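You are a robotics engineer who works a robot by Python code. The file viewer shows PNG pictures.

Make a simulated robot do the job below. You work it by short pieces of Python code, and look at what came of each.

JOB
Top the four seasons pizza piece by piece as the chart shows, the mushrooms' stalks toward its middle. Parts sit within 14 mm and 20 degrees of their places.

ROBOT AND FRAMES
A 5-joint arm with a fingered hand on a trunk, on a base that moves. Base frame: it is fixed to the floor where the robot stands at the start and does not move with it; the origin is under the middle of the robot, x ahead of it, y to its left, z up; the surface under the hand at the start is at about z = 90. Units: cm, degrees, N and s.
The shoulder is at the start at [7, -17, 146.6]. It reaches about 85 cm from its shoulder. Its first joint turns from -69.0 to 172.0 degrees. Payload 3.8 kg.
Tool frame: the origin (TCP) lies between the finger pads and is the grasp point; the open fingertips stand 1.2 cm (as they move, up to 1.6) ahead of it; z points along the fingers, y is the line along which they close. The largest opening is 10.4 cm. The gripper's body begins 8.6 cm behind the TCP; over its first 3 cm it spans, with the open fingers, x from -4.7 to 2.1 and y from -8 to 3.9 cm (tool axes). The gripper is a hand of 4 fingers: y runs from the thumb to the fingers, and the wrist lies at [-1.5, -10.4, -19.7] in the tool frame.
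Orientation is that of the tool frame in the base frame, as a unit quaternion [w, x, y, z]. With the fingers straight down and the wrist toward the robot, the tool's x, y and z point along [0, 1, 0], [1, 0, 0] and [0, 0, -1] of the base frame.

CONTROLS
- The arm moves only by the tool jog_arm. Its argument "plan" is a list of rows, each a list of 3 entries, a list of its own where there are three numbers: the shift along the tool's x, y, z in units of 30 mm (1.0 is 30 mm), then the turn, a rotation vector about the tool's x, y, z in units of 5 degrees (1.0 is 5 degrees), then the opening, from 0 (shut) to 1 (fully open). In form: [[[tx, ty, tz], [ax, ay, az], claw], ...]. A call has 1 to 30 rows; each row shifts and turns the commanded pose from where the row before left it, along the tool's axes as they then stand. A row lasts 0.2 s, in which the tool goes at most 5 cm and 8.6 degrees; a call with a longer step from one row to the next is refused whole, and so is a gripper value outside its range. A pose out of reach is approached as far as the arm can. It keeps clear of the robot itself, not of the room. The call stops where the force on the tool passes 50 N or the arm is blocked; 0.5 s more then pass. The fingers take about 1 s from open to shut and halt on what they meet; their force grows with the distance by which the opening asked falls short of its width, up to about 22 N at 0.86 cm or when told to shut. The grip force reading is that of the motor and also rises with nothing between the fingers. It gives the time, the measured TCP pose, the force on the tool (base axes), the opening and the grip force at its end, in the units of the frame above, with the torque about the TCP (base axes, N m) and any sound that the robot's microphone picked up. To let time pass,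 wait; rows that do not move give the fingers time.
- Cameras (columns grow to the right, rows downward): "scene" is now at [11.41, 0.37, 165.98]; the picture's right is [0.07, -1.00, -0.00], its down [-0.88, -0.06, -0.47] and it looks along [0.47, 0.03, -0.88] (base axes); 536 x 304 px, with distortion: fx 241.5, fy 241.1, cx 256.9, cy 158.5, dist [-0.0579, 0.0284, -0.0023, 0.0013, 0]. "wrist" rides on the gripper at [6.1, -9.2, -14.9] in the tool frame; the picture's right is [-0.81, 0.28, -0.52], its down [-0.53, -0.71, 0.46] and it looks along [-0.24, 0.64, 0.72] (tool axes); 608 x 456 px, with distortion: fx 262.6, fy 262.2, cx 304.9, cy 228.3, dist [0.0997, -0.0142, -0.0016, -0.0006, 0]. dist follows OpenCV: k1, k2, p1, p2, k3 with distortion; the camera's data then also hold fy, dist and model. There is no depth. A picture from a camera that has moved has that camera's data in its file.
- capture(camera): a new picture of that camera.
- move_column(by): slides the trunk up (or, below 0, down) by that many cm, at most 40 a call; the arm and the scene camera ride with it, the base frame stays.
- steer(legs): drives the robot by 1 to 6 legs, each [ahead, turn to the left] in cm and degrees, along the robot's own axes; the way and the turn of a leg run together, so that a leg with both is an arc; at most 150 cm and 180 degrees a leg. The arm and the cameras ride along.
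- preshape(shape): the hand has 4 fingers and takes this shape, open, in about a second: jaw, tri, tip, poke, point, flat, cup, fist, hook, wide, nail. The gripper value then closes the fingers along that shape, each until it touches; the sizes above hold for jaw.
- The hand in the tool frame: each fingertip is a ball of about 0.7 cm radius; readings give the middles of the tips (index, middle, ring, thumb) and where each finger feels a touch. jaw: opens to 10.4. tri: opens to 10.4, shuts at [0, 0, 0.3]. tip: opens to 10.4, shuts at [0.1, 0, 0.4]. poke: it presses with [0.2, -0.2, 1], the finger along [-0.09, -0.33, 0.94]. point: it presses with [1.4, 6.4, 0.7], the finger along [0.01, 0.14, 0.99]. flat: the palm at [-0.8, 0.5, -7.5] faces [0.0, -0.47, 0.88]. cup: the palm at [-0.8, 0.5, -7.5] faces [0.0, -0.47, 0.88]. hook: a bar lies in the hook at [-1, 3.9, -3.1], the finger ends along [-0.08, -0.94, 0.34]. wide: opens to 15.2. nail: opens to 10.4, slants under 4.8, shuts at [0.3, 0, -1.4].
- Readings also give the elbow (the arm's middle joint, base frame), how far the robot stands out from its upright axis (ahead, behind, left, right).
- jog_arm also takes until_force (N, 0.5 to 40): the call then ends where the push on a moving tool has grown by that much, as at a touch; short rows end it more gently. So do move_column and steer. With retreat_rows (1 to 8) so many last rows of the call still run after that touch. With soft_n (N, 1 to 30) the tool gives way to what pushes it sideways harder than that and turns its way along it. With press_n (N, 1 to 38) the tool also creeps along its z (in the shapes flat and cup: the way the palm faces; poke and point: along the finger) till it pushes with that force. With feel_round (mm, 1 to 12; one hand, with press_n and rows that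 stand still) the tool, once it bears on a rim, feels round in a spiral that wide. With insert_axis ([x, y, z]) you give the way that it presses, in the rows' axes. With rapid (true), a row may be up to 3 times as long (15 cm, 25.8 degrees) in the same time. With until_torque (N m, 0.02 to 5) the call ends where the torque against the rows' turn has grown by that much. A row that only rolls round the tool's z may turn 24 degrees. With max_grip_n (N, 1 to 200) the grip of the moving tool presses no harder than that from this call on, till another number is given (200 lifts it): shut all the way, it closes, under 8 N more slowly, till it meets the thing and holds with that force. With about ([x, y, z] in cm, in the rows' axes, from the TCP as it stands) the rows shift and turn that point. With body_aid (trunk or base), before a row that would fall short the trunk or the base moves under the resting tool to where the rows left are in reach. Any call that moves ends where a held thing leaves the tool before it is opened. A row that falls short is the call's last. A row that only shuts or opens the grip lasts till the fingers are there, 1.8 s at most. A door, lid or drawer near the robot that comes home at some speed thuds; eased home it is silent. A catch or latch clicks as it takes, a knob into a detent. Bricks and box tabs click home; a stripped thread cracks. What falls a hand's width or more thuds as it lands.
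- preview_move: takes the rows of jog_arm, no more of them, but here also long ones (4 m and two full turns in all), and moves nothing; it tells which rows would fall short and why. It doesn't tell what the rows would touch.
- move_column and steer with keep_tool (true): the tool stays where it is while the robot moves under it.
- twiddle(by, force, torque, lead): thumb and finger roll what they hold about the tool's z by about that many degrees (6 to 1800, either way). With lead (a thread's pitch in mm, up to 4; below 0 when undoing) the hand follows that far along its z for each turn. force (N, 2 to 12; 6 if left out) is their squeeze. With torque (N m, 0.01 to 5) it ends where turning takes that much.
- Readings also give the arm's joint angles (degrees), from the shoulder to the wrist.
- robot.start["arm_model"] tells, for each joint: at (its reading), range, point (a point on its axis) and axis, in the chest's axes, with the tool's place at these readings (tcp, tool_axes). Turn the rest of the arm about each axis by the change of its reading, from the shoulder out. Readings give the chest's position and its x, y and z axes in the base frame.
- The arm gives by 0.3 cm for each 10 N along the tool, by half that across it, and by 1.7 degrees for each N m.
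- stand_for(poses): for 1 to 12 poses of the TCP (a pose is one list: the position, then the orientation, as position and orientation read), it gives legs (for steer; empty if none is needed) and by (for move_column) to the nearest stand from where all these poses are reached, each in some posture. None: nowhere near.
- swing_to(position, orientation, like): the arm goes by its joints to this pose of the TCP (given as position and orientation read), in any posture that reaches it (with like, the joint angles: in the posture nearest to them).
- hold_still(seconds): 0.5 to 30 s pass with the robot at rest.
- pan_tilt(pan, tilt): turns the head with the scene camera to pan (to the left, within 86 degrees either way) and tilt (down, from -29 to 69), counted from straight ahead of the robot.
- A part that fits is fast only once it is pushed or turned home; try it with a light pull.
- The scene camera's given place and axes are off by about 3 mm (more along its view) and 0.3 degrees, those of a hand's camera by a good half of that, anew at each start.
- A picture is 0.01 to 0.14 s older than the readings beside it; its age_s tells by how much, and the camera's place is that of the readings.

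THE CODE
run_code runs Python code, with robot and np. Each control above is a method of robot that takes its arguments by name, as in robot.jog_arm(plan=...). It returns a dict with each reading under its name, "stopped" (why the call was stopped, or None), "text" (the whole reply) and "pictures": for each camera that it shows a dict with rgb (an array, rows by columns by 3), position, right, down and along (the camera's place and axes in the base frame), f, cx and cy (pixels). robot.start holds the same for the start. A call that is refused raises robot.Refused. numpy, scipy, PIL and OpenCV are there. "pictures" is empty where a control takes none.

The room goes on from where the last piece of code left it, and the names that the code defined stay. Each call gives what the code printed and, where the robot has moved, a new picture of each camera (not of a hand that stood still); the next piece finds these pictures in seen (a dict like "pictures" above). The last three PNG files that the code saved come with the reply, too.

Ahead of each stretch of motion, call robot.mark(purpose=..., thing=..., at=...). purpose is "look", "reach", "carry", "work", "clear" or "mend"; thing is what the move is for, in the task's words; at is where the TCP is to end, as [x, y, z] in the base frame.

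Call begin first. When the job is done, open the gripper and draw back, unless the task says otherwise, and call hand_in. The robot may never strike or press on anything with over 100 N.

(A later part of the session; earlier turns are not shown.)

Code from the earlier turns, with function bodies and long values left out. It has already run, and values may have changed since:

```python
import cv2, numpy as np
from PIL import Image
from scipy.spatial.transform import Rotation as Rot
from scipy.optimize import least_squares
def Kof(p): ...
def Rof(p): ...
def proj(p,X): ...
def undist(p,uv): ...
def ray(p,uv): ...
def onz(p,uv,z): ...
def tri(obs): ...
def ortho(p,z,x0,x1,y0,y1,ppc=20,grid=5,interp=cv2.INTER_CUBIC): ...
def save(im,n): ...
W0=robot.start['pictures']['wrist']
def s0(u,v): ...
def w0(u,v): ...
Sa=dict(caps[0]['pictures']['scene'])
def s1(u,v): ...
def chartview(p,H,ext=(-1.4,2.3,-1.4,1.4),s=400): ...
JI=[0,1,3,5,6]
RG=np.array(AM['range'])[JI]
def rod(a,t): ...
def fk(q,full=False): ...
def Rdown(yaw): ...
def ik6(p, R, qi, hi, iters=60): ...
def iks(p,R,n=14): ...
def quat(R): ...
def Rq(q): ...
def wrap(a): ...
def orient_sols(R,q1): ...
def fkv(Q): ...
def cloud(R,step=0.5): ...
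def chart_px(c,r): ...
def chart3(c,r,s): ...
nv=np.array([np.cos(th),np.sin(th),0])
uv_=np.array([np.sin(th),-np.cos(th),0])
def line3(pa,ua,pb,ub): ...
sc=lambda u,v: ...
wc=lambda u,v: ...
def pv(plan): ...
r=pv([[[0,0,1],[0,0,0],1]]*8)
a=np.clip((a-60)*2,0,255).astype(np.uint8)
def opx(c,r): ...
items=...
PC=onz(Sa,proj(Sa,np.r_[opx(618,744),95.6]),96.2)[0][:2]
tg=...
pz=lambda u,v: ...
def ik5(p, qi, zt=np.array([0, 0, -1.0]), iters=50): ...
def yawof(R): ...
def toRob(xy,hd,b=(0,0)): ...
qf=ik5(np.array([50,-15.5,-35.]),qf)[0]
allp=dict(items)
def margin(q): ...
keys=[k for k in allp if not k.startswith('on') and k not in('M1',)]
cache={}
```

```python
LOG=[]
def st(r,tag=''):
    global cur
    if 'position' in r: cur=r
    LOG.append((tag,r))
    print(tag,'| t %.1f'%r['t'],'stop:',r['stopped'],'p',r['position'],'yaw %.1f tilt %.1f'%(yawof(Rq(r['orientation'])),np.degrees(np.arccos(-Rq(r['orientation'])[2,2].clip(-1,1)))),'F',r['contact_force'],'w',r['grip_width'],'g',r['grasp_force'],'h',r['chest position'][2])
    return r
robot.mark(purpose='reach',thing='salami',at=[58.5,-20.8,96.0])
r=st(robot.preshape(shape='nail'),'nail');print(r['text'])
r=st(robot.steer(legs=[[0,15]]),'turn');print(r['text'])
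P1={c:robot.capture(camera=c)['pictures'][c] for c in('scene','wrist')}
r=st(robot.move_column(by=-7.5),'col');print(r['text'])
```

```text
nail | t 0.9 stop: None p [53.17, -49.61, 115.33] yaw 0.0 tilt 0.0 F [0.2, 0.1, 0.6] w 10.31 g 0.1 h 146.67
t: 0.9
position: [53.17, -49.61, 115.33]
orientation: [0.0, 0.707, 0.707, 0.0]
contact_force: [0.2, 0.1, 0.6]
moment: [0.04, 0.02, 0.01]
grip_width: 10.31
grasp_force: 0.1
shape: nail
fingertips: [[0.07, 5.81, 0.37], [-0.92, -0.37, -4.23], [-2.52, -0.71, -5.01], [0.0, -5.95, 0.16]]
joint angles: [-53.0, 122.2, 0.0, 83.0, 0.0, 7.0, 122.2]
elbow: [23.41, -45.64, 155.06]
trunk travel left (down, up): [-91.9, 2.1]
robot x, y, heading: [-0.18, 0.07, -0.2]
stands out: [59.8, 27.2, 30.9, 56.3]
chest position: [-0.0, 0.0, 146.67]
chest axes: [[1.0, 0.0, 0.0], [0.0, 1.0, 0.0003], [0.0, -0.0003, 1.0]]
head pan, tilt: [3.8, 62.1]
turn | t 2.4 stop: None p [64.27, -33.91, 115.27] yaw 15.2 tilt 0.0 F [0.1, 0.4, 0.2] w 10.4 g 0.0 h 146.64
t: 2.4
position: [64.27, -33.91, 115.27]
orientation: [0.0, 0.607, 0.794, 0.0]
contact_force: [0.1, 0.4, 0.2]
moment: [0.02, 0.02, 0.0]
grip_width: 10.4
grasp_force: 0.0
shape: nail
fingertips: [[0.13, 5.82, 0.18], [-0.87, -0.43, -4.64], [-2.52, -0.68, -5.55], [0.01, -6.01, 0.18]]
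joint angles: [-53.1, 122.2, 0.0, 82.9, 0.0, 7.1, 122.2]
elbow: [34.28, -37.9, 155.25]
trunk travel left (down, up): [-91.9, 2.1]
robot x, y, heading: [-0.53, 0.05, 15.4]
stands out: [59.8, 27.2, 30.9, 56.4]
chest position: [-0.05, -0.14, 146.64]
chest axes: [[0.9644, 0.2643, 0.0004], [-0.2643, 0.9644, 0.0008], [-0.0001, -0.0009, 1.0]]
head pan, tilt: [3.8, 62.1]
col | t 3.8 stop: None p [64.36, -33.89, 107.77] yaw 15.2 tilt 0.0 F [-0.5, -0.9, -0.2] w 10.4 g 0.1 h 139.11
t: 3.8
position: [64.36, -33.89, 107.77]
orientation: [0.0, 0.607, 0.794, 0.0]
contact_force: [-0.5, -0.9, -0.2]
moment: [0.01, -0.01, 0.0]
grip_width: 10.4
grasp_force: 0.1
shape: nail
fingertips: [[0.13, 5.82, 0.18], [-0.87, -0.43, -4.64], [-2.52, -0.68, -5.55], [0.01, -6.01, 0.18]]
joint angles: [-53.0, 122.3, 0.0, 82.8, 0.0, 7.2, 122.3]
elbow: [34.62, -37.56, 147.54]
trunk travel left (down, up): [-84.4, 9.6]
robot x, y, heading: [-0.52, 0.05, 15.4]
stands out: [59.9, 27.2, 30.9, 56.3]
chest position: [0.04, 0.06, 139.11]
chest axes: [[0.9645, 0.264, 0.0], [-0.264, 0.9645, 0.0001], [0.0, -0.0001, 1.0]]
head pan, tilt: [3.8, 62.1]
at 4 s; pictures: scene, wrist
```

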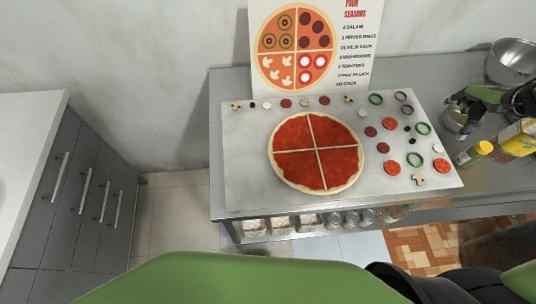

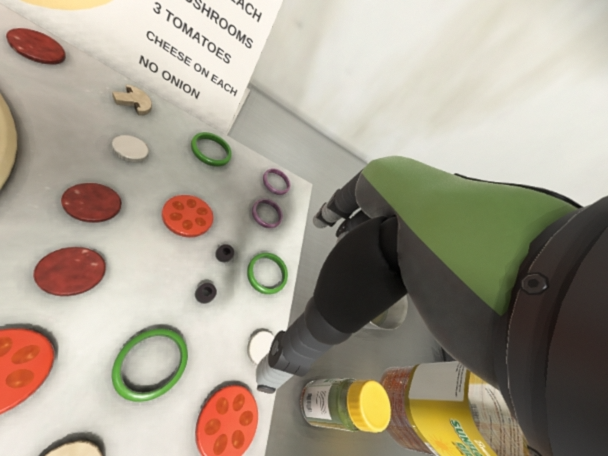

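```python
from scipy import ndimage as ndi
def cap(c,n=1):
    ps=[robot.capture(camera=c)['pictures'][c] for i in range(n)]
    p=dict(ps[-1]);p['rgb']=np.mean([x['rgb'] for x in ps],0).round().astype(np.uint8);return p
P2={'scene':cap('scene',3),'wrist':cap('wrist',2)}
def kind(k):
    for s in('sal','ring','ol','M','tom','ch','on'):
        if k.startswith(s): return s
RAD=dict(sal=1.9,ring=2.45,ol=1.0,M=1.9,tom=2.5,ch=1.6,on=2.1)
def detect(p,xy,z,kd,ppc=20,dbg=None):
    R=RAD[kd];e=R+1.8
    im=ortho(p,z,xy[0]-e,xy[0]+e,xy[1]-e,xy[1]+e,ppc,0,cv2.INTER_LINEAR)
    f=im.astype(float); valid=im.sum(2)>0
    if kd in('sal','tom'): F=(f[...,0]-f[...,1])/(f.sum(2)+30)
    elif kd=='ring': F=(f[...,1]-f[...,2])/(f.sum(2)+30)
    elif kd=='on': F=(f[...,0]+f[...,2]-2*f[...,1])/(f.sum(2)+30)
    elif kd=='ol': F=-f.mean(2)
    elif kd=='M': F=(f[...,0]-f[...,2])/(f.sum(2)+30)
    else: F=f.mean(2)+3*(f[...,0]-f[...,2])
    F=ndi.gaussian_filter(F,1); n=im.shape[0]; yy,xx=np.mgrid[:n,:im.shape[1]]; rr=np.hypot(yy-n/2+.5,xx-n/2+.5)/ppc
    if valid[rr<R+.8].mean()<.995: return None
    fi=np.percentile(F[rr<R+.3],92 if kd in('ring','on') else 70); fo=np.median(F[(rr>R+.7)&valid])
    m=ndi.binary_fill_holes(F>(fi+fo)/2); m=ndi.binary_opening(m,iterations=2); lab,nl=ndi.label(m)
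    if nl==0: return None
    j=np.argmax([((lab==i+1)&(rr<R)).sum() for i in range(nl)])+1; m=lab==j
    cy,cx=ndi.center_of_mass(m); r=np.sqrt(m.sum()/np.pi)/ppc
    c=np.array([xy[0]+e-(cy+.5)/ppc,xy[1]+e-(cx+.5)/ppc,z])
    if dbg is not None:
        o=im.copy(); o[m^ndi.binary_erosion(m)]=(0,0,255); dbg.append(cv2.resize(o,(130,130)))
    return c,r,m
views={'S0':Sa,'S1':P1['scene'],'S2':P2['scene'],'W0':W0,'W1':P1['wrist'],'W2':P2['wrist']}
det={};rows=[]
for k,xy in items.items():
    s='%6s'%k;row=[]
    for vn,p in views.items():
        dbg=[];d=detect(p,xy,95.6,kind(k),dbg=dbg)
        row.append(dbg[0] if dbg else np.zeros((130,130,3),np.uint8))
        if d is not None: det[k,vn]=d; s+=' %s %.2f %.2f r%.2f'%(vn,d[0][0],d[0][1],d[1])
    rows.append(np.vstack(row));print(s)
save(np.hstack(rows[:11]),'d0.png');save(np.hstack(rows[11:]),'d1.png')
save(ortho(P2['wrist'],95.6,45,88,-48,8,25),'o1.png')
```

```text
salA S0 65.59 12.06 r1.79 S1 65.48 12.06 r1.80 S2 65.50 12.08 r1.82
  salB S0 71.12 0.06 r1.80 S1 71.04 0.08 r1.82 S2 71.04 0.08 r1.84 W1 71.25 0.19 r2.00
  salC S0 63.30 -16.42 r1.81 S1 63.21 -16.46 r1.79 S2 63.23 -16.44 r1.85 W1 63.23 -16.58 r1.96 W2 63.36 -16.51 r2.00
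  salD S0 58.53 -20.76 r1.78 S1 58.46 -20.77 r1.79 S2 58.49 -20.77 r1.82 W1 58.42 -20.99 r1.96 W2 58.50 -20.94 r1.98
 ringA S0 77.57 -16.52 r2.54 S1 77.26 -16.66 r1.93 S2 77.59 -16.53 r2.50 W0 78.04 -16.30 r2.60 W1 77.87 -16.58 r2.55 W2 78.11 -16.50 r2.59
 ringB S0 70.23 -32.53 r2.49 S1 70.13 -32.57 r2.51 S2 70.20 -32.51 r2.52 W0 70.44 -32.56 r2.53 W1 70.29 -32.87 r2.52 W2 70.43 -32.91 r2.55
 ringC S0 57.49 -30.33 r2.54 S1 57.44 -30.33 r2.51 S2 57.46 -30.37 r2.51 W0 57.51 -30.34 r2.51 W1 57.30 -30.63 r2.49 W2 57.36 -30.64 r2.51
   olA S0 61.05 22.49 r1.08 S1 60.92 22.47 r1.06 S2 61.05 22.52 r1.09
   olB S0 68.31 -27.54 r1.10 S1 68.29 -27.58 r1.09 S2 68.36 -27.62 r1.13 W0 68.46 -27.52 r1.14 W1 68.35 -27.77 r1.07 W2 68.56 -28.03 r1.22
   olC S0 63.95 -29.23 r1.09 S1 63.89 -29.27 r1.10 S2 64.04 -29.32 r1.16 W0 64.05 -29.21 r1.11 W1 63.95 -29.40 r1.09 W2 64.04 -29.44 r1.10
    M1 S0 59.09 27.61 r1.77 S1 59.01 27.59 r1.76 S2 59.03 27.63 r1.78
    M2 S0 67.83 6.28 r1.77 S1 67.74 6.29 r1.77 S2 67.80 6.26 r1.80
    M3 S0 74.93 -7.63 r1.81 S1 74.82 -7.62 r1.77 S2 74.76 -7.65 r1.77 W1 74.99 -7.55 r1.79 W2 75.20 -7.39 r1.84
    M4 S0 51.21 -31.45 r1.76 S1 51.13 -31.47 r1.75 S2 51.14 -31.50 r1.75
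  tomA S0 68.67 -21.99 r2.41 S1 68.58 -21.99 r2.42 S2 68.62 -22.01 r2.49 W0 68.84 -21.90 r2.59 W1 68.67 -22.16 r2.52 W2 68.82 -22.12 r2.57
  tomB S0 58.00 -38.12 r2.44 S1 57.90 -38.13 r2.45 S2 57.94 -38.15 r2.48 W0 57.98 -38.26 r2.50 W1 57.79 -38.58 r2.51
  tomC S0 52.46 -23.89 r2.41 S1 52.39 -23.92 r2.41 S2 52.43 -23.94 r2.43
   chA S0 62.71 17.92 r1.43 S1 62.59 17.89 r1.45 S2 62.65 17.92 r1.44
   chB S0 70.10 -13.07 r1.44 S1 69.98 -13.00 r1.42 S2 70.08 -13.02 r1.43 W1 69.94 -12.83 r1.47 W2 70.18 -12.65 r1.49
   chC S0 64.01 -37.22 r1.44 S1 64.03 -37.32 r1.38 S2 64.08 -37.33 r1.42 W0 64.03 -37.12 r1.45 W1 63.80 -37.56 r1.42 W2 63.77 -37.13 r1.13
   on1 S0 81.98 -24.69 r2.31 S1 81.88 -24.69 r2.29 S2 81.86 -24.75 r1.78 W0 82.46 -24.68 r2.26 W1 82.31 -24.96 r2.24 W2 82.55 -24.97 r2.28
   on2 S0 76.46 -27.26 r2.27 S1 76.39 -27.22 r2.25 S2 76.43 -27.30 r2.26 W0 76.88 -27.27 r2.23 W1 76.73 -27.56 r2.22 W2 76.92 -27.57 r2.24
at 4 s; pictures: d0.png, d1.png, o1.png
```

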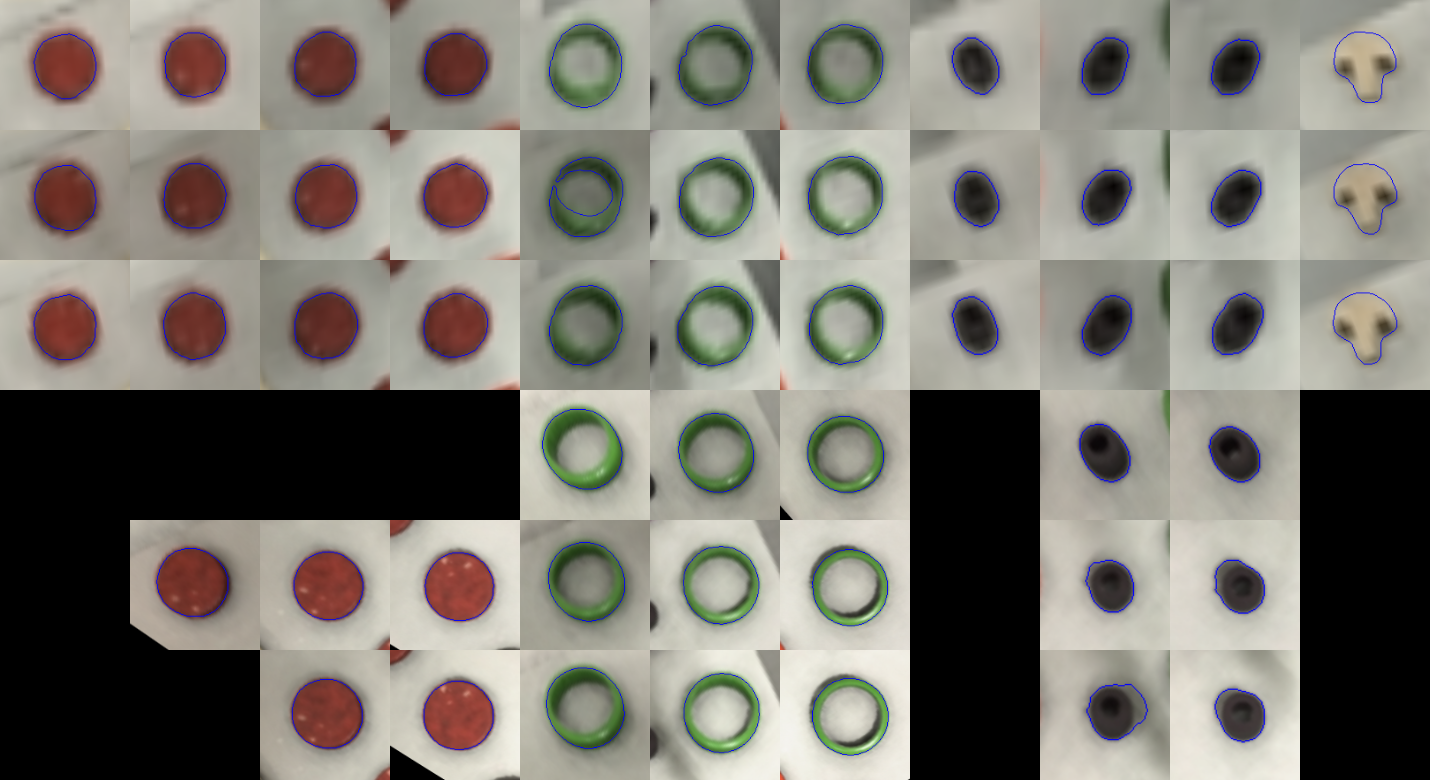

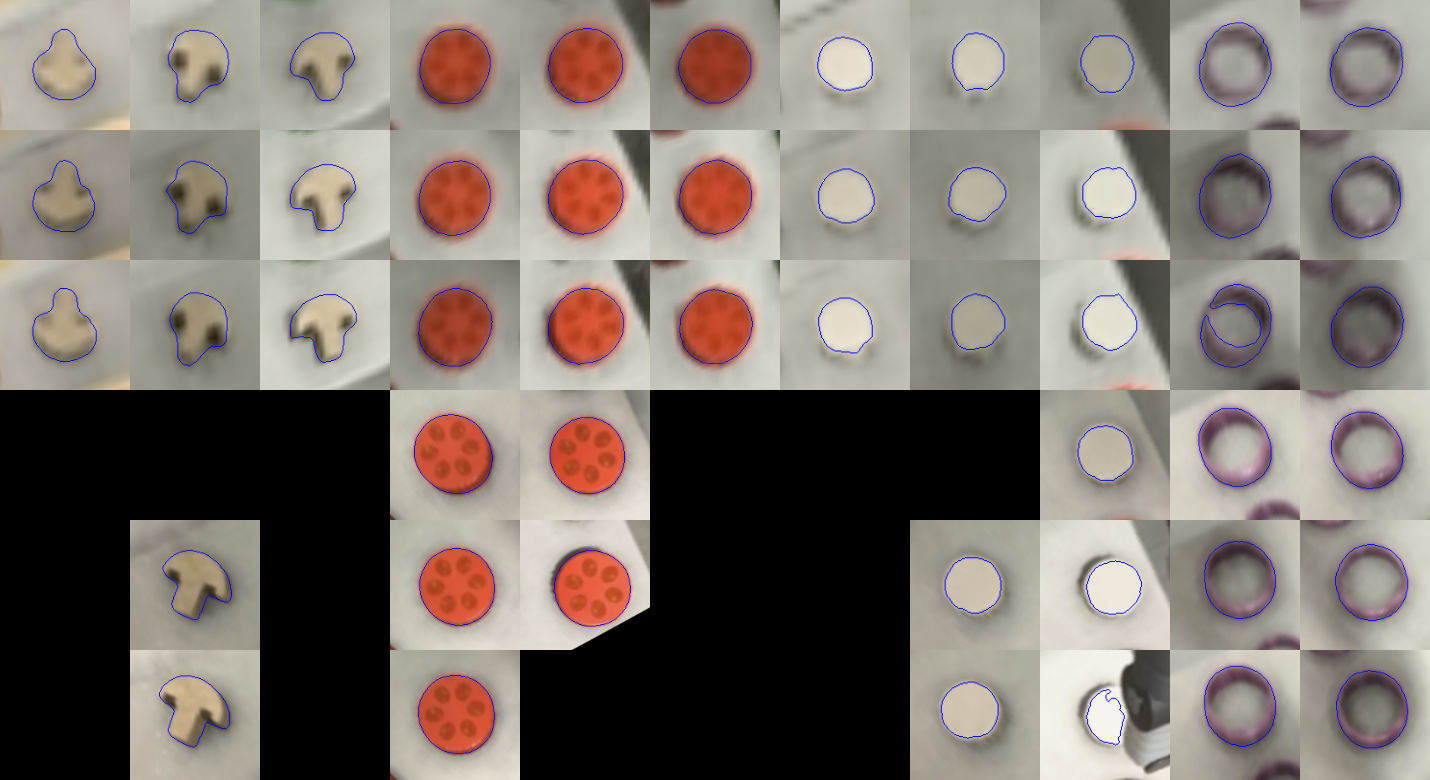

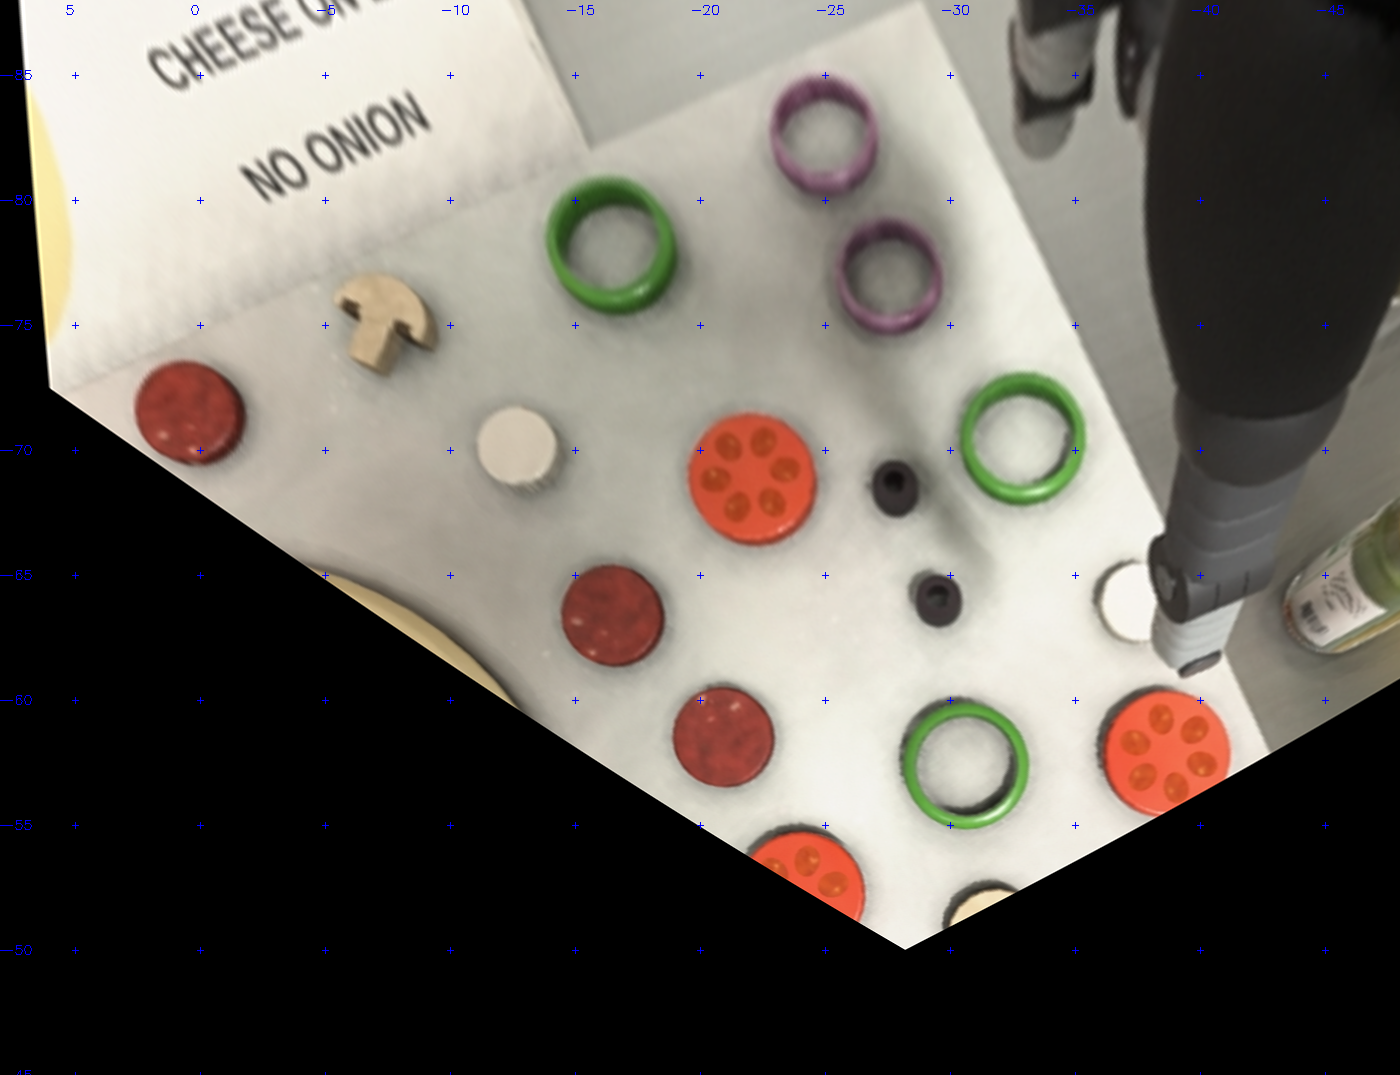

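```python
OBS=[]  # (piece, camera kind, picture, uv, sigma)
bad={('ringA','S1'),('olB','W2'),('olB','W1'),('chC','W2'),('on1','S2')}
for (k,vn),d in det.items():
    if (k,vn) in bad: continue
    p=views[vn]; sg=(0.25 if vn[0]=='S' else 0.7)*(2 if kind(k) in('M','ch') else 1)
    OBS.append((k,vn[0],{a:b for a,b in p.items() if a!='rgb'},proj(p,d[0])[0],sg))
def corr(p,c):
    R=Rof(p); o=dict(p); o['position']=p['position']+c[:3]@R
    R2=Rot.from_rotvec(np.radians(c[3:])).as_matrix().T@R; o['right'],o['down'],o['along']=R2; return o
CAL={'S':np.zeros(6),'W':np.zeros(6)}
def BA(zprior=None):
    ks=sorted({o[0] for o in OBS}); kds=sorted({kind(k) for k in ks})
    x0=np.r_[np.zeros(12),np.full(len(kds),95.6),np.array([items[k] for k in ks]).ravel()]
    def f(x):
        c={'S':x[:6],'W':x[6:12]};z=dict(zip(kds,x[12:12+len(kds)]));P=dict(zip(ks,x[12+len(kds):].reshape(-1,2)))
        r=[(proj(corr(p,c[cm]),np.r_[P[k],z[kind(k)]])[0]-uv)/sg for k,cm,p,uv,sg in OBS]
        ex=[(z['sal']-zprior[0])/zprior[1]] if zprior else []
        return np.r_[np.ravel(r),x[:6]/[.25,.25,.4,.25,.25,.25],x[6:12]/[.15,.15,.22,.15,.15,.15],ex]
    s=least_squares(f,x0,loss='soft_l1');x=s.x
    CAL['S'],CAL['W']=x[:6],x[6:12]
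    print('cal',x[:6],x[6:12],'rms %.2f'%np.sqrt((s.fun**2).mean()),{k:round(float(v),2) for k,v in zip(kds,x[12:])})
    return dict(zip(ks,x[12+len(kds):].reshape(-1,2))),dict(zip(kds,x[12:12+len(kds)]))
POS,ZK=BA()
print({k:v.round(2).tolist() for k,v in POS.items()})
def chest(r=None):
    r=r or cur; return np.array(r['chest position']),np.array(r['chest axes']).T
def qnow(r=None): return np.array((r or cur)['joint angles'])[JI]
def q7(q): return [float(q[0]),float(q[1]),0.,float(q[2]),0.,float(q[3]),float(q[4])]
def fkw(q):
    c,A=chest(); t,R=fk(q); return c+A@t,A@R
def ikw(p,qi,z=np.array([0,0,-1.])):
    c,A=chest(); return ik5(A.T@(np.array(p,float)-c),qi,A.T@z)
print(fkw(qnow())[0],cur['position'])
qg,e,sv=ikw(np.r_[POS['salD'],104.],qf);print(qg,e,sv,yawof(fkw(qg)[1]))
for s in np.linspace(0,1,11):
    q=qnow()*(1-s)+qg*s;p,R=fkw(q);c,A=chest();pts=c+fk(q,True)[2]@A.T
    print('%.1f'%s,p.round(1),'z',R[:,2],'yaw %.0f'%yawof(R),'elb',pts[2].round(0),'wr',pts[3].round(0))
print('oil cap',tri([(corr(Sa,CAL['S']),(468,66)),(corr(P1['scene'],CAL['S']),(0,0))])[0])
Image.fromarray(P1['scene']['rgb']).crop((400,30,536,200)).resize((816,1020),Image.BICUBIC).save('s0.png')
Image.fromarray(Sa['rgb']).crop((360,10,536,160)).resize((1056,900),Image.BICUBIC).save('s1.png')
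Image.fromarray(P1['wrist']['rgb']).resize((1216,912),Image.BICUBIC).save('w0.png')
```

```text
cal [ 0.14  0.06 -0.4   0.16  0.11  0.01] [-0.09 -0.03 -0.    0.07  0.06  0.06] rms 0.27 {'M': 96.34, 'ch': 96.69, 'ol': 96.43, 'on': 96.3, 'ring': 96.35, 'sal': 96.2, 'tom': 96.34}
{'M1': [58.87, 27.19], 'M2': [67.6, 5.94], 'M3': [74.63, -7.92], 'M4': [50.97, -31.64], 'chA': [62.2, 17.46], 'chB': [69.54, -13.24], 'chC': [63.53, -37.25], 'olA': [60.76, 22.08], 'olB': [68.03, -27.77], 'olC': [63.71, -29.41], 'on1': [81.8, -24.98], 'on2': [76.29, -27.53], 'ringA': [77.4, -16.79], 'ringB': [69.97, -32.74], 'ringC': [57.27, -30.53], 'salA': [65.45, 11.74], 'salB': [70.99, -0.24], 'salC': [63.15, -16.72], 'salD': [58.4, -21.05], 'tomA': [68.42, -22.24], 'tomB': [57.74, -38.29], 'tomC': [52.25, -24.11]}
[ 64.44 -33.75 107.88] [64.36, -33.89, 107.77]
[ 14.59  26.94 110.56 -99.54  46.79] 1.5065930355478484e-07 11.275085130110664 -32.35228150555804
0.0 [ 64.4 -33.7 107.9] z [ 0. -0. -1.] yaw 15 elb [ 35. -38. 148.] wr [ 55. -38. 128.]
0.1 [ 65.5 -38.2 109.6] z [ 0.18 -0.04 -0.98] yaw 9 elb [ 31. -42. 146.] wr [ 52. -41. 127.]
0.2 [ 65.6 -42.  110.5] z [ 0.32 -0.1  -0.94] yaw 3 elb [ 27. -44. 143.] wr [ 49. -42. 126.]
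0.3 [ 65.  -44.7 110.5] z [ 0.4  -0.17 -0.9 ] yaw -5 elb [ 24. -46. 139.] wr [ 48. -42. 124.]
0.4 [ 63.9 -46.2 109.5] z [ 0.42 -0.23 -0.88] yaw -13 elb [ 21. -47. 135.] wr [ 46. -41. 122.]
0.5 [ 62.7 -46.  107.9] z [ 0.4  -0.28 -0.87] yaw -21 elb [ 20. -46. 130.] wr [ 46. -39. 120.]
0.6 [ 61.5 -44.1 106. ] z [ 0.34 -0.29 -0.89] yaw -28 elb [ 19. -44. 125.] wr [ 46. -35. 119.]
0.7 [ 60.6 -40.4 104.1] z [ 0.27 -0.26 -0.93] yaw -33 elb [ 20. -41. 120.] wr [ 46. -31. 119.]
0.8 [ 59.9 -35.1 102.9] z [ 0.18 -0.19 -0.96] yaw -36 elb [ 21. -37. 116.] wr [ 47. -27. 119.]
0.9 [ 59.2 -28.5 102.8] z [ 0.09 -0.1  -0.99] yaw -36 elb [ 23. -32. 112.] wr [ 48. -22. 121.]
1.0 [ 58.4 -21.  104. ] z [ 0.  0. -1.] yaw -32 elb [ 25. -26. 111.] wr [ 49. -17. 124.]
oil cap [  9.95   1.33 167.13]
at 4 s; pictures: s0.png, s1.png, w0.png
```

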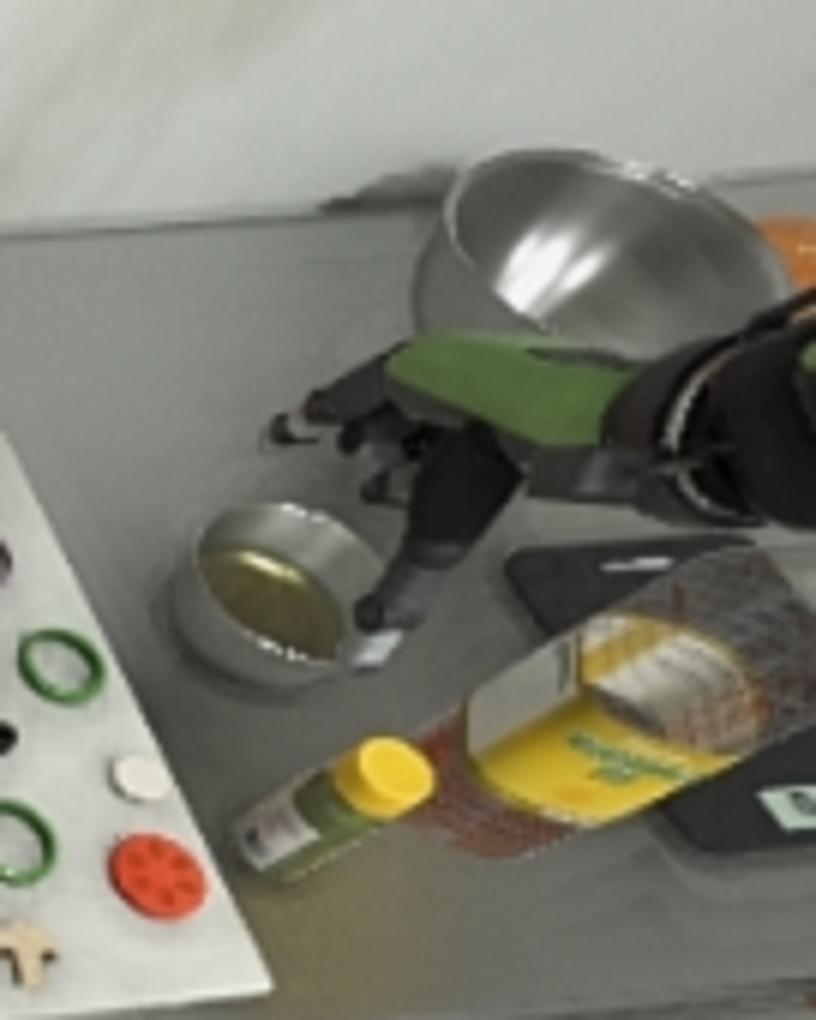

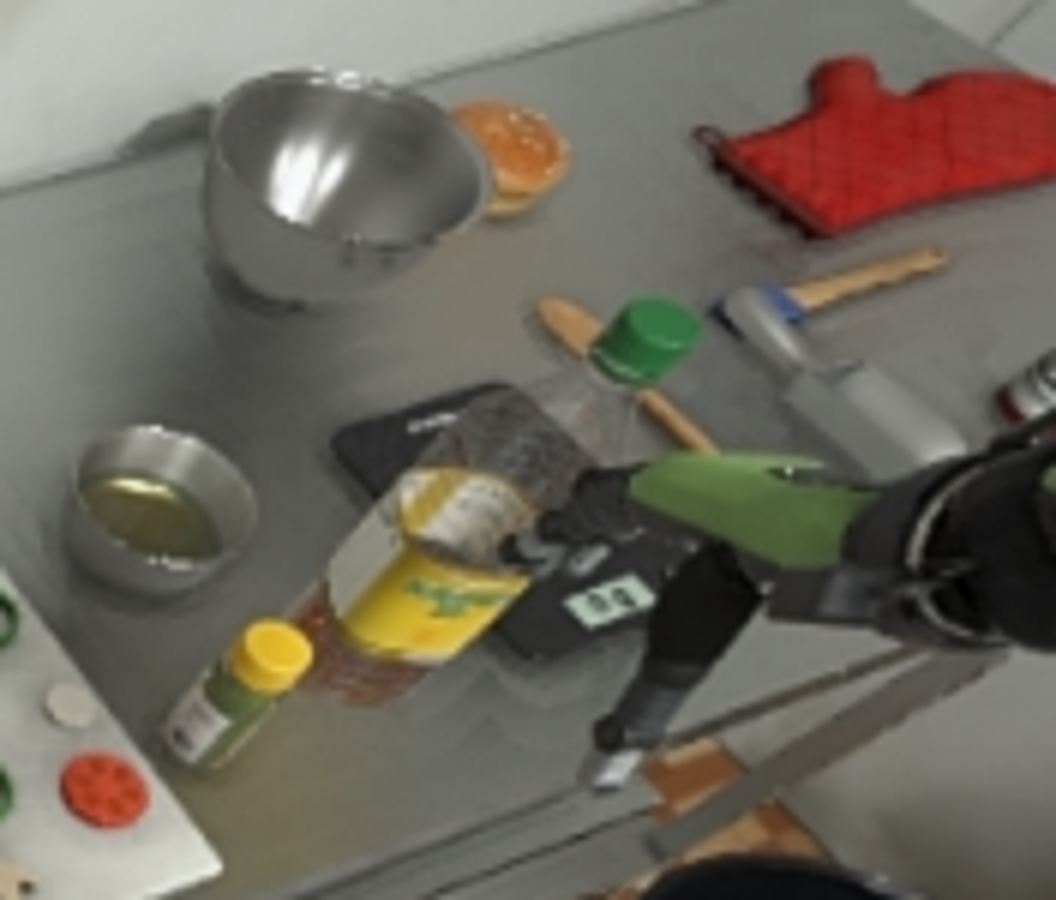

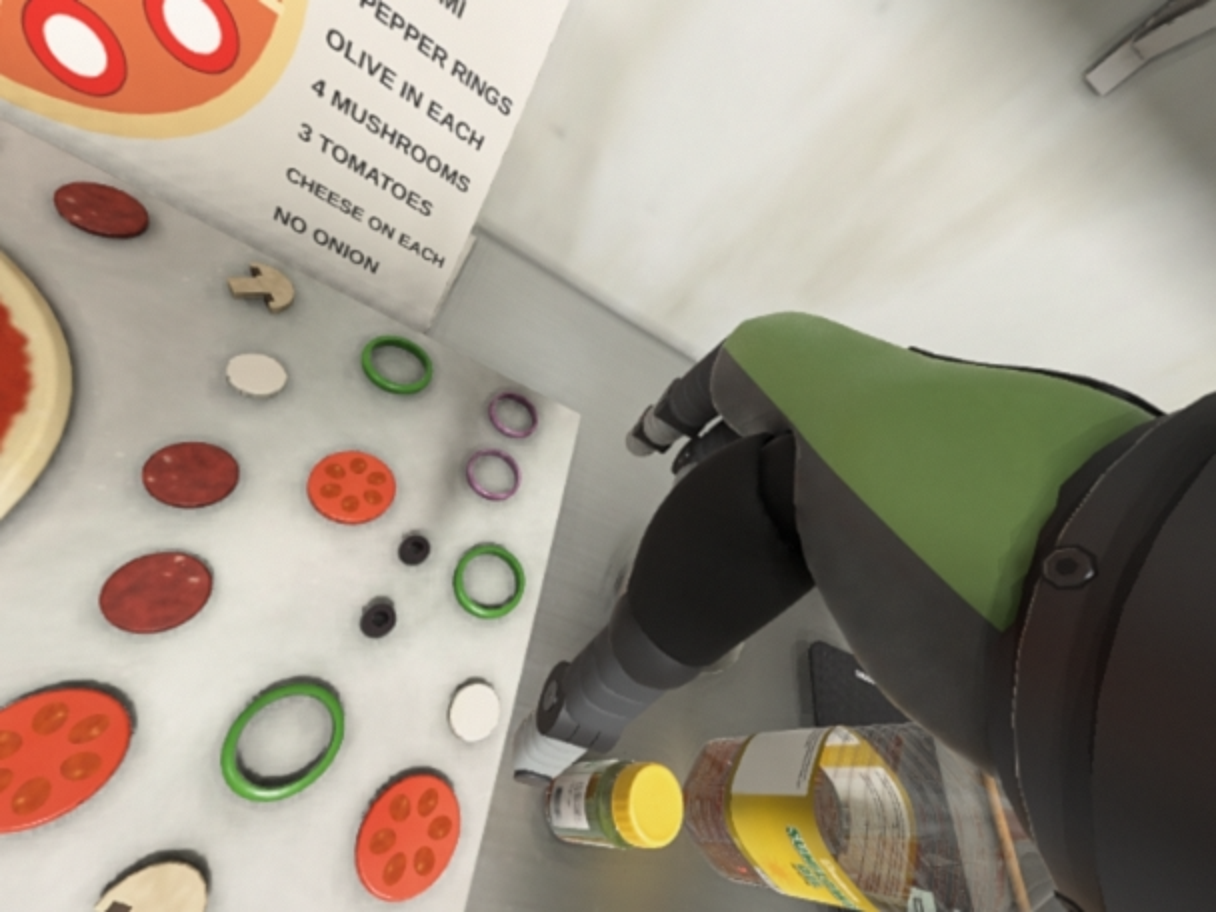

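```python
def pose(r=None):
    r=r or cur; return np.array(r['position'],float),Rq(r['orientation'])
def rows_from(poses,claws,start=None):
    p,R=start or pose(); plan=[]
    for (p2,R2),c in zip(poses,claws):
        t=R.T@(p2-p)/3; a=np.degrees(Rot.from_matrix(R.T@R2).as_rotvec())/5
        plan.append([[round(float(x),4) for x in t],[round(float(x),4) for x in a],round(float(np.clip(c,0,1)),4)]); p,R=p2,R2
    return plan
def stepmax(plan): return max(np.linalg.norm(r[0])*3 for r in plan),max(np.linalg.norm(r[1])*5 for r in plan)
def ease(n,a=.25):
    # trapezoid speed profile, n steps
    t=(np.arange(n)+.5)/n; v=np.minimum(1,np.minimum(t,1-t)/a+.12); return np.cumsum(v)/v.sum()
def jpath(qa,qb,curve,n=24,wp=1.0,wt=6,wj=1.2,init=None):
    # joint path whose TCP keeps near curve(s), little tilt, smooth
    s=np.linspace(0,1,n+1); Q0=qa+(qb-qa)*s[:,None] if init is None else init; c,A=chest(); D=np.array([curve(x) for x in s])
    def f(x):
        Q=np.vstack([qa,x.reshape(-1,5),qb]);t,R,_=fkv(Q);t=c+t@A.T;R=A@R
        lim=np.maximum(0,RG[:,0]+4-Q)+np.maximum(0,Q-RG[:,1]+4)
        return np.r_[wp*(t-D).ravel(),wt*R[:,:2,2].ravel(),0.12*wj*np.diff(Q,axis=0).ravel()*n/24,wj*np.diff(Q,2,axis=0).ravel()*(n/24)**2,2*lim.ravel()]
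    x=least_squares(f,Q0[1:-1].ravel(),max_nfev=60).x
    return np.vstack([qa,x.reshape(-1,5),qb])
from scipy.interpolate import CubicSpline
def retime(Q,vmax=3.8,wmax=7.0,jmax=9.0,a=.2):
    cs=CubicSpline(np.linspace(0,1,len(Q)),Q); s=np.linspace(0,1,300);Qd=cs(s);t,R,_=fkv(Qd)
    d=np.maximum.reduce([np.linalg.norm(np.diff(t,axis=0),axis=1)/vmax,np.degrees(Rot.from_matrix(np.einsum('nji,njk->nik',R[:-1],R[1:])).magnitude())/wmax,np.abs(np.diff(Qd,axis=0)).max(1)/jmax])
    L=np.r_[0,np.cumsum(d)];n=max(2,int(np.ceil(L[-1])))
    while np.diff(np.r_[0,ease(n,a)]).max()*L[-1]>1.0:n+=1
    return cs(np.interp(ease(n,a)*L[-1],L,s))
def show(Q,every=2):
    c,A=chest()
    for q in list(Q[::every])+[Q[-1]]:
        p,R=fkw(q);pts=c+fk(q,True)[2]@A.T
        print(q.round(0),p.round(1),'tilt %.0f yaw %.0f'%(np.degrees(np.arccos(min(1,-R[2,2]))),yawof(R)),'elb',pts[2].round(0))
pa=pose()[0];pb=np.r_[POS['salD'],102.5]
qg,e,sv=ikw(pb,qf)
curve=lambda s: pa+(pb-pa)*s+np.array([0,0,3.5*np.sin(np.pi*s)])
Q=jpath(qnow(),qg,curve); Qr=retime(Q); print(len(Qr)); show(Qr)
poses=[fkw(q) for q in Qr]
plan=rows_from(poses,np.interp(np.arange(len(Qr)),[0,len(Qr)*.6],[1,4.9/10.4]));print(stepmax(plan));print(pv(plan)['text'])
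```

```text
17
[-52. 121.  85.   6. 120.] [ 64.1 -33.3 108. ] tilt 1 yaw 17 elb [ 34. -38. 148.]
[-44. 113.  95.  -3. 108.] [ 62.6 -31.  109.1] tilt 9 yaw 21 elb [ 30. -42. 147.]
[-33.  96. 106. -15.  95.] [ 60.9 -29.2 109.5] tilt 20 yaw 17 elb [ 24. -46. 140.]
[-25.  79. 112. -28.  84.] [ 60.3 -27.8 109. ] tilt 27 yaw 7 elb [ 20. -47. 132.]
[-16.  62. 116. -43.  74.] [ 60.  -26.3 107.9] tilt 30 yaw -7 elb [ 17. -44. 123.]
[ -8.  47. 118. -60.  64.] [ 59.8 -24.7 106.4] tilt 26 yaw -18 elb [ 18. -38. 116.]
[  2.  36. 117. -77.  56.] [ 59.4 -23.1 104.6] tilt 17 yaw -26 elb [ 20. -33. 112.]
[ 10.  29. 112. -91.  49.] [ 58.8 -21.8 103. ] tilt 5 yaw -30 elb [ 23. -28. 110.]
[ 13.  27. 109. -96.  47.] [ 58.4 -21.  102.5] tilt 0 yaw -31 elb [ 25. -27. 110.]
[ 13.  27. 109. -96.  47.] [ 58.4 -21.  102.5] tilt 0 yaw -31 elb [ 25. -27. 110.]
(np.float64(1.7619821622252592), np.float64(6.669517580005318))
every row is in reach
fingertips at the last pose, as now bent (base frame): [[63.4, -23.9, 102.3], [57.6, -21.6, 107.3], [56.5, -22.8, 108.1], [53.3, -17.9, 102.3]]
at 4 s; pictures: scene, wrist
```

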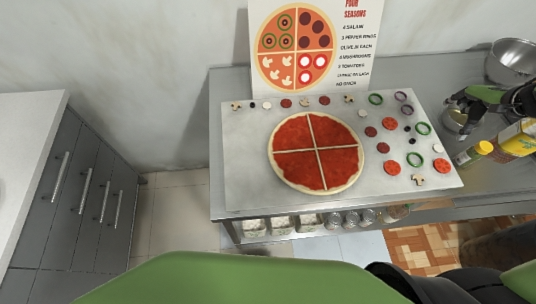

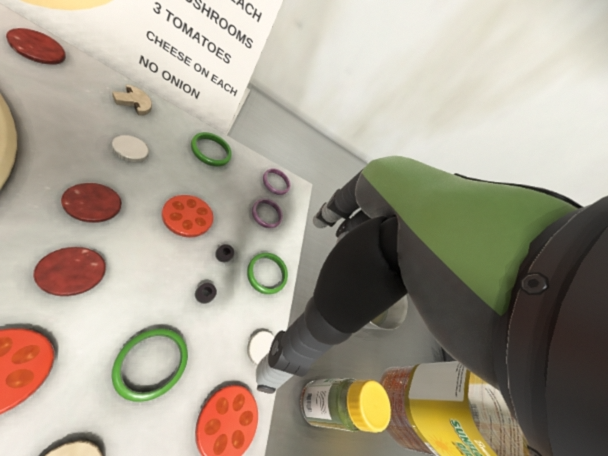

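```python
robot.mark(purpose='reach',thing='salami',at=[float(POS['salD'][0]),float(POS['salD'][1]),96.0])
r=st(robot.jog_arm(plan=plan),'hover salD');print(r['text'])
print(fkw(qnow())[0],poses[-1][0],Qr[-1])
Wp=corr(cap('wrist'),CAL['W'])
save(ortho(Wp,96.25,48,72,-34,-6,40,2),'o1.png')
```

```text
hover salD | t 7.6 stop: None p [58.4, -20.98, 102.56] yaw -31.2 tilt 0.1 F [-0.2, -0.6, 0.5] w 4.83 g 0.1 h 138.91
t: 7.6
position: [58.4, -20.98, 102.56]
orientation: [-0.001, 0.871, 0.491, 0.0]
contact_force: [-0.2, -0.6, 0.5]
moment: [-0.02, 0.02, 0.0]
grip_width: 4.83
grasp_force: 0.1
shape: nail
fingertips: [[0.12, 3.2, -1.23], [-0.87, -0.43, -4.64], [-2.52, -0.68, -5.55], [0.13, -3.26, -1.38]]
joint angles: [13.4, 26.5, 0.0, 109.5, 0.0, -97.0, 46.2]
elbow: [24.98, -26.55, 109.77]
joints allow a turn about the tool's z of: [0.0, 0.0]
trunk travel left (down, up): [-84.4, 9.6]
robot x, y, heading: [-0.52, 0.05, 15.4]
stands out: [56.2, 27.2, 30.9, 41.2]
chest position: [-0.06, -0.1, 138.91]
chest axes: [[0.9645, 0.264, -0.0001], [-0.264, 0.9645, 0.0002], [0.0001, -0.0002, 1.0]]
head pan, tilt: [3.8, 62.1]
[ 58.28 -21.06 102.53] [ 58.4  -21.04 102.5 ] [ 13.09  26.64 109.26 -96.44  46.54]
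at 8 s; pictures: scene, wrist, o1.png
```

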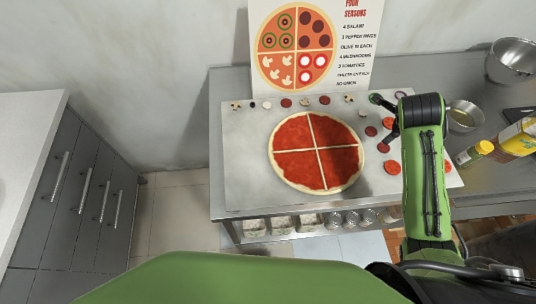

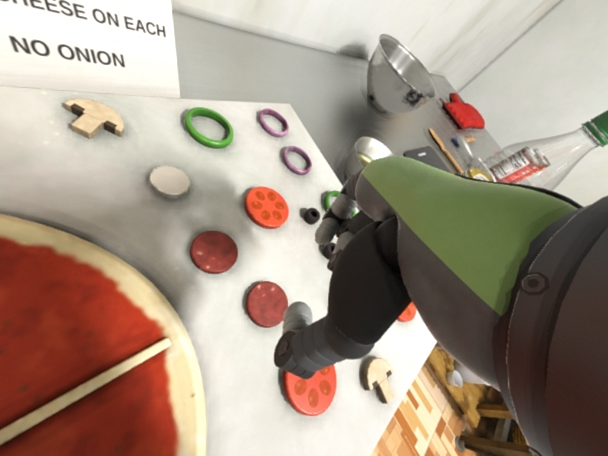

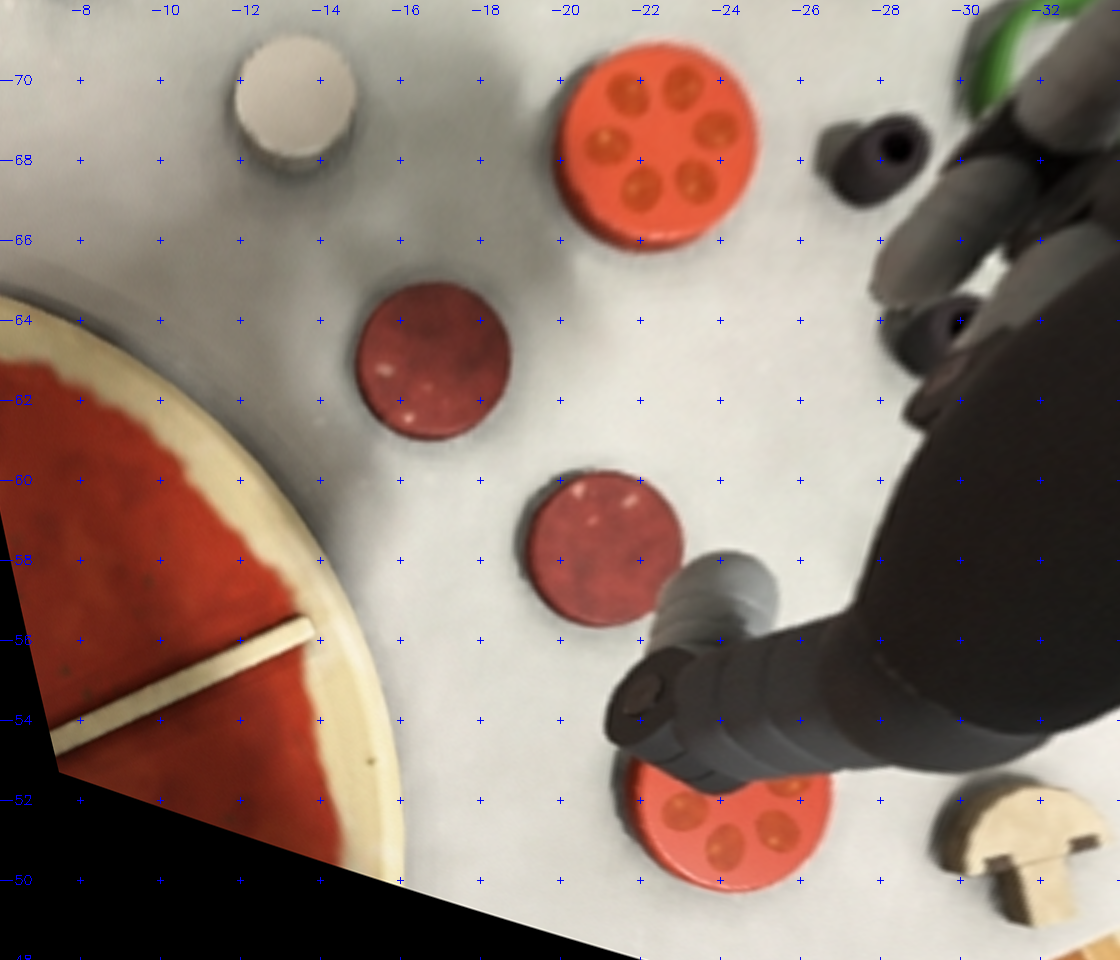

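```python
def addview(p,cm,keys,sg=0.7,show=None):
    pc=corr(p,CAL[cm]);dbg=[]
    for k in keys:
        d=detect(pc,POS[k],ZK[kind(k)],kind(k),dbg=dbg)
        if d is None: continue
        print(k,(d[0][:2]-POS[k]).round(2),'r %.2f'%d[1],end='; ')
        OBS.append((k,cm,{a:b for a,b in p.items() if a!='rgb'},proj(pc,d[0])[0],sg))
    print()
    if show and dbg: save(np.hstack(dbg),show)
W3=cap('wrist')
addview(W3,'W',['salC','salD','tomA','ringA','on1','on2'],show='d0.png')
POS,ZK=BA()
S3=cap('scene',3)
save(ortho(corr(S3,CAL['S']),96.8,34,68,-19,16,36,2),'o0.png')
save(ortho(corr(W3,CAL['W']),96.8,34,68,-19,16,36,2),'o1.png')
```

```text
salC [-0.17 -0.1 ] r 1.93; salD [-0.12 -0.05] r 1.93; tomA [-0.17 -0.08] r 2.52; ringA [-0.15 -0.15] r 2.55; on1 [-0.12 -0.15] r 2.24; on2 [-0.12 -0.12] r 2.23; 
cal [ 0.11  0.07 -0.3   0.11  0.1  -0.01] [-0.23 -0.06 -0.07  0.05  0.02 -0.  ] rms 0.29 {'M': 96.37, 'ch': 96.72, 'ol': 96.46, 'on': 96.34, 'ring': 96.39, 'sal': 96.23, 'tom': 96.37}
at 8 s; pictures: d0.png, o0.png, o1.png
```

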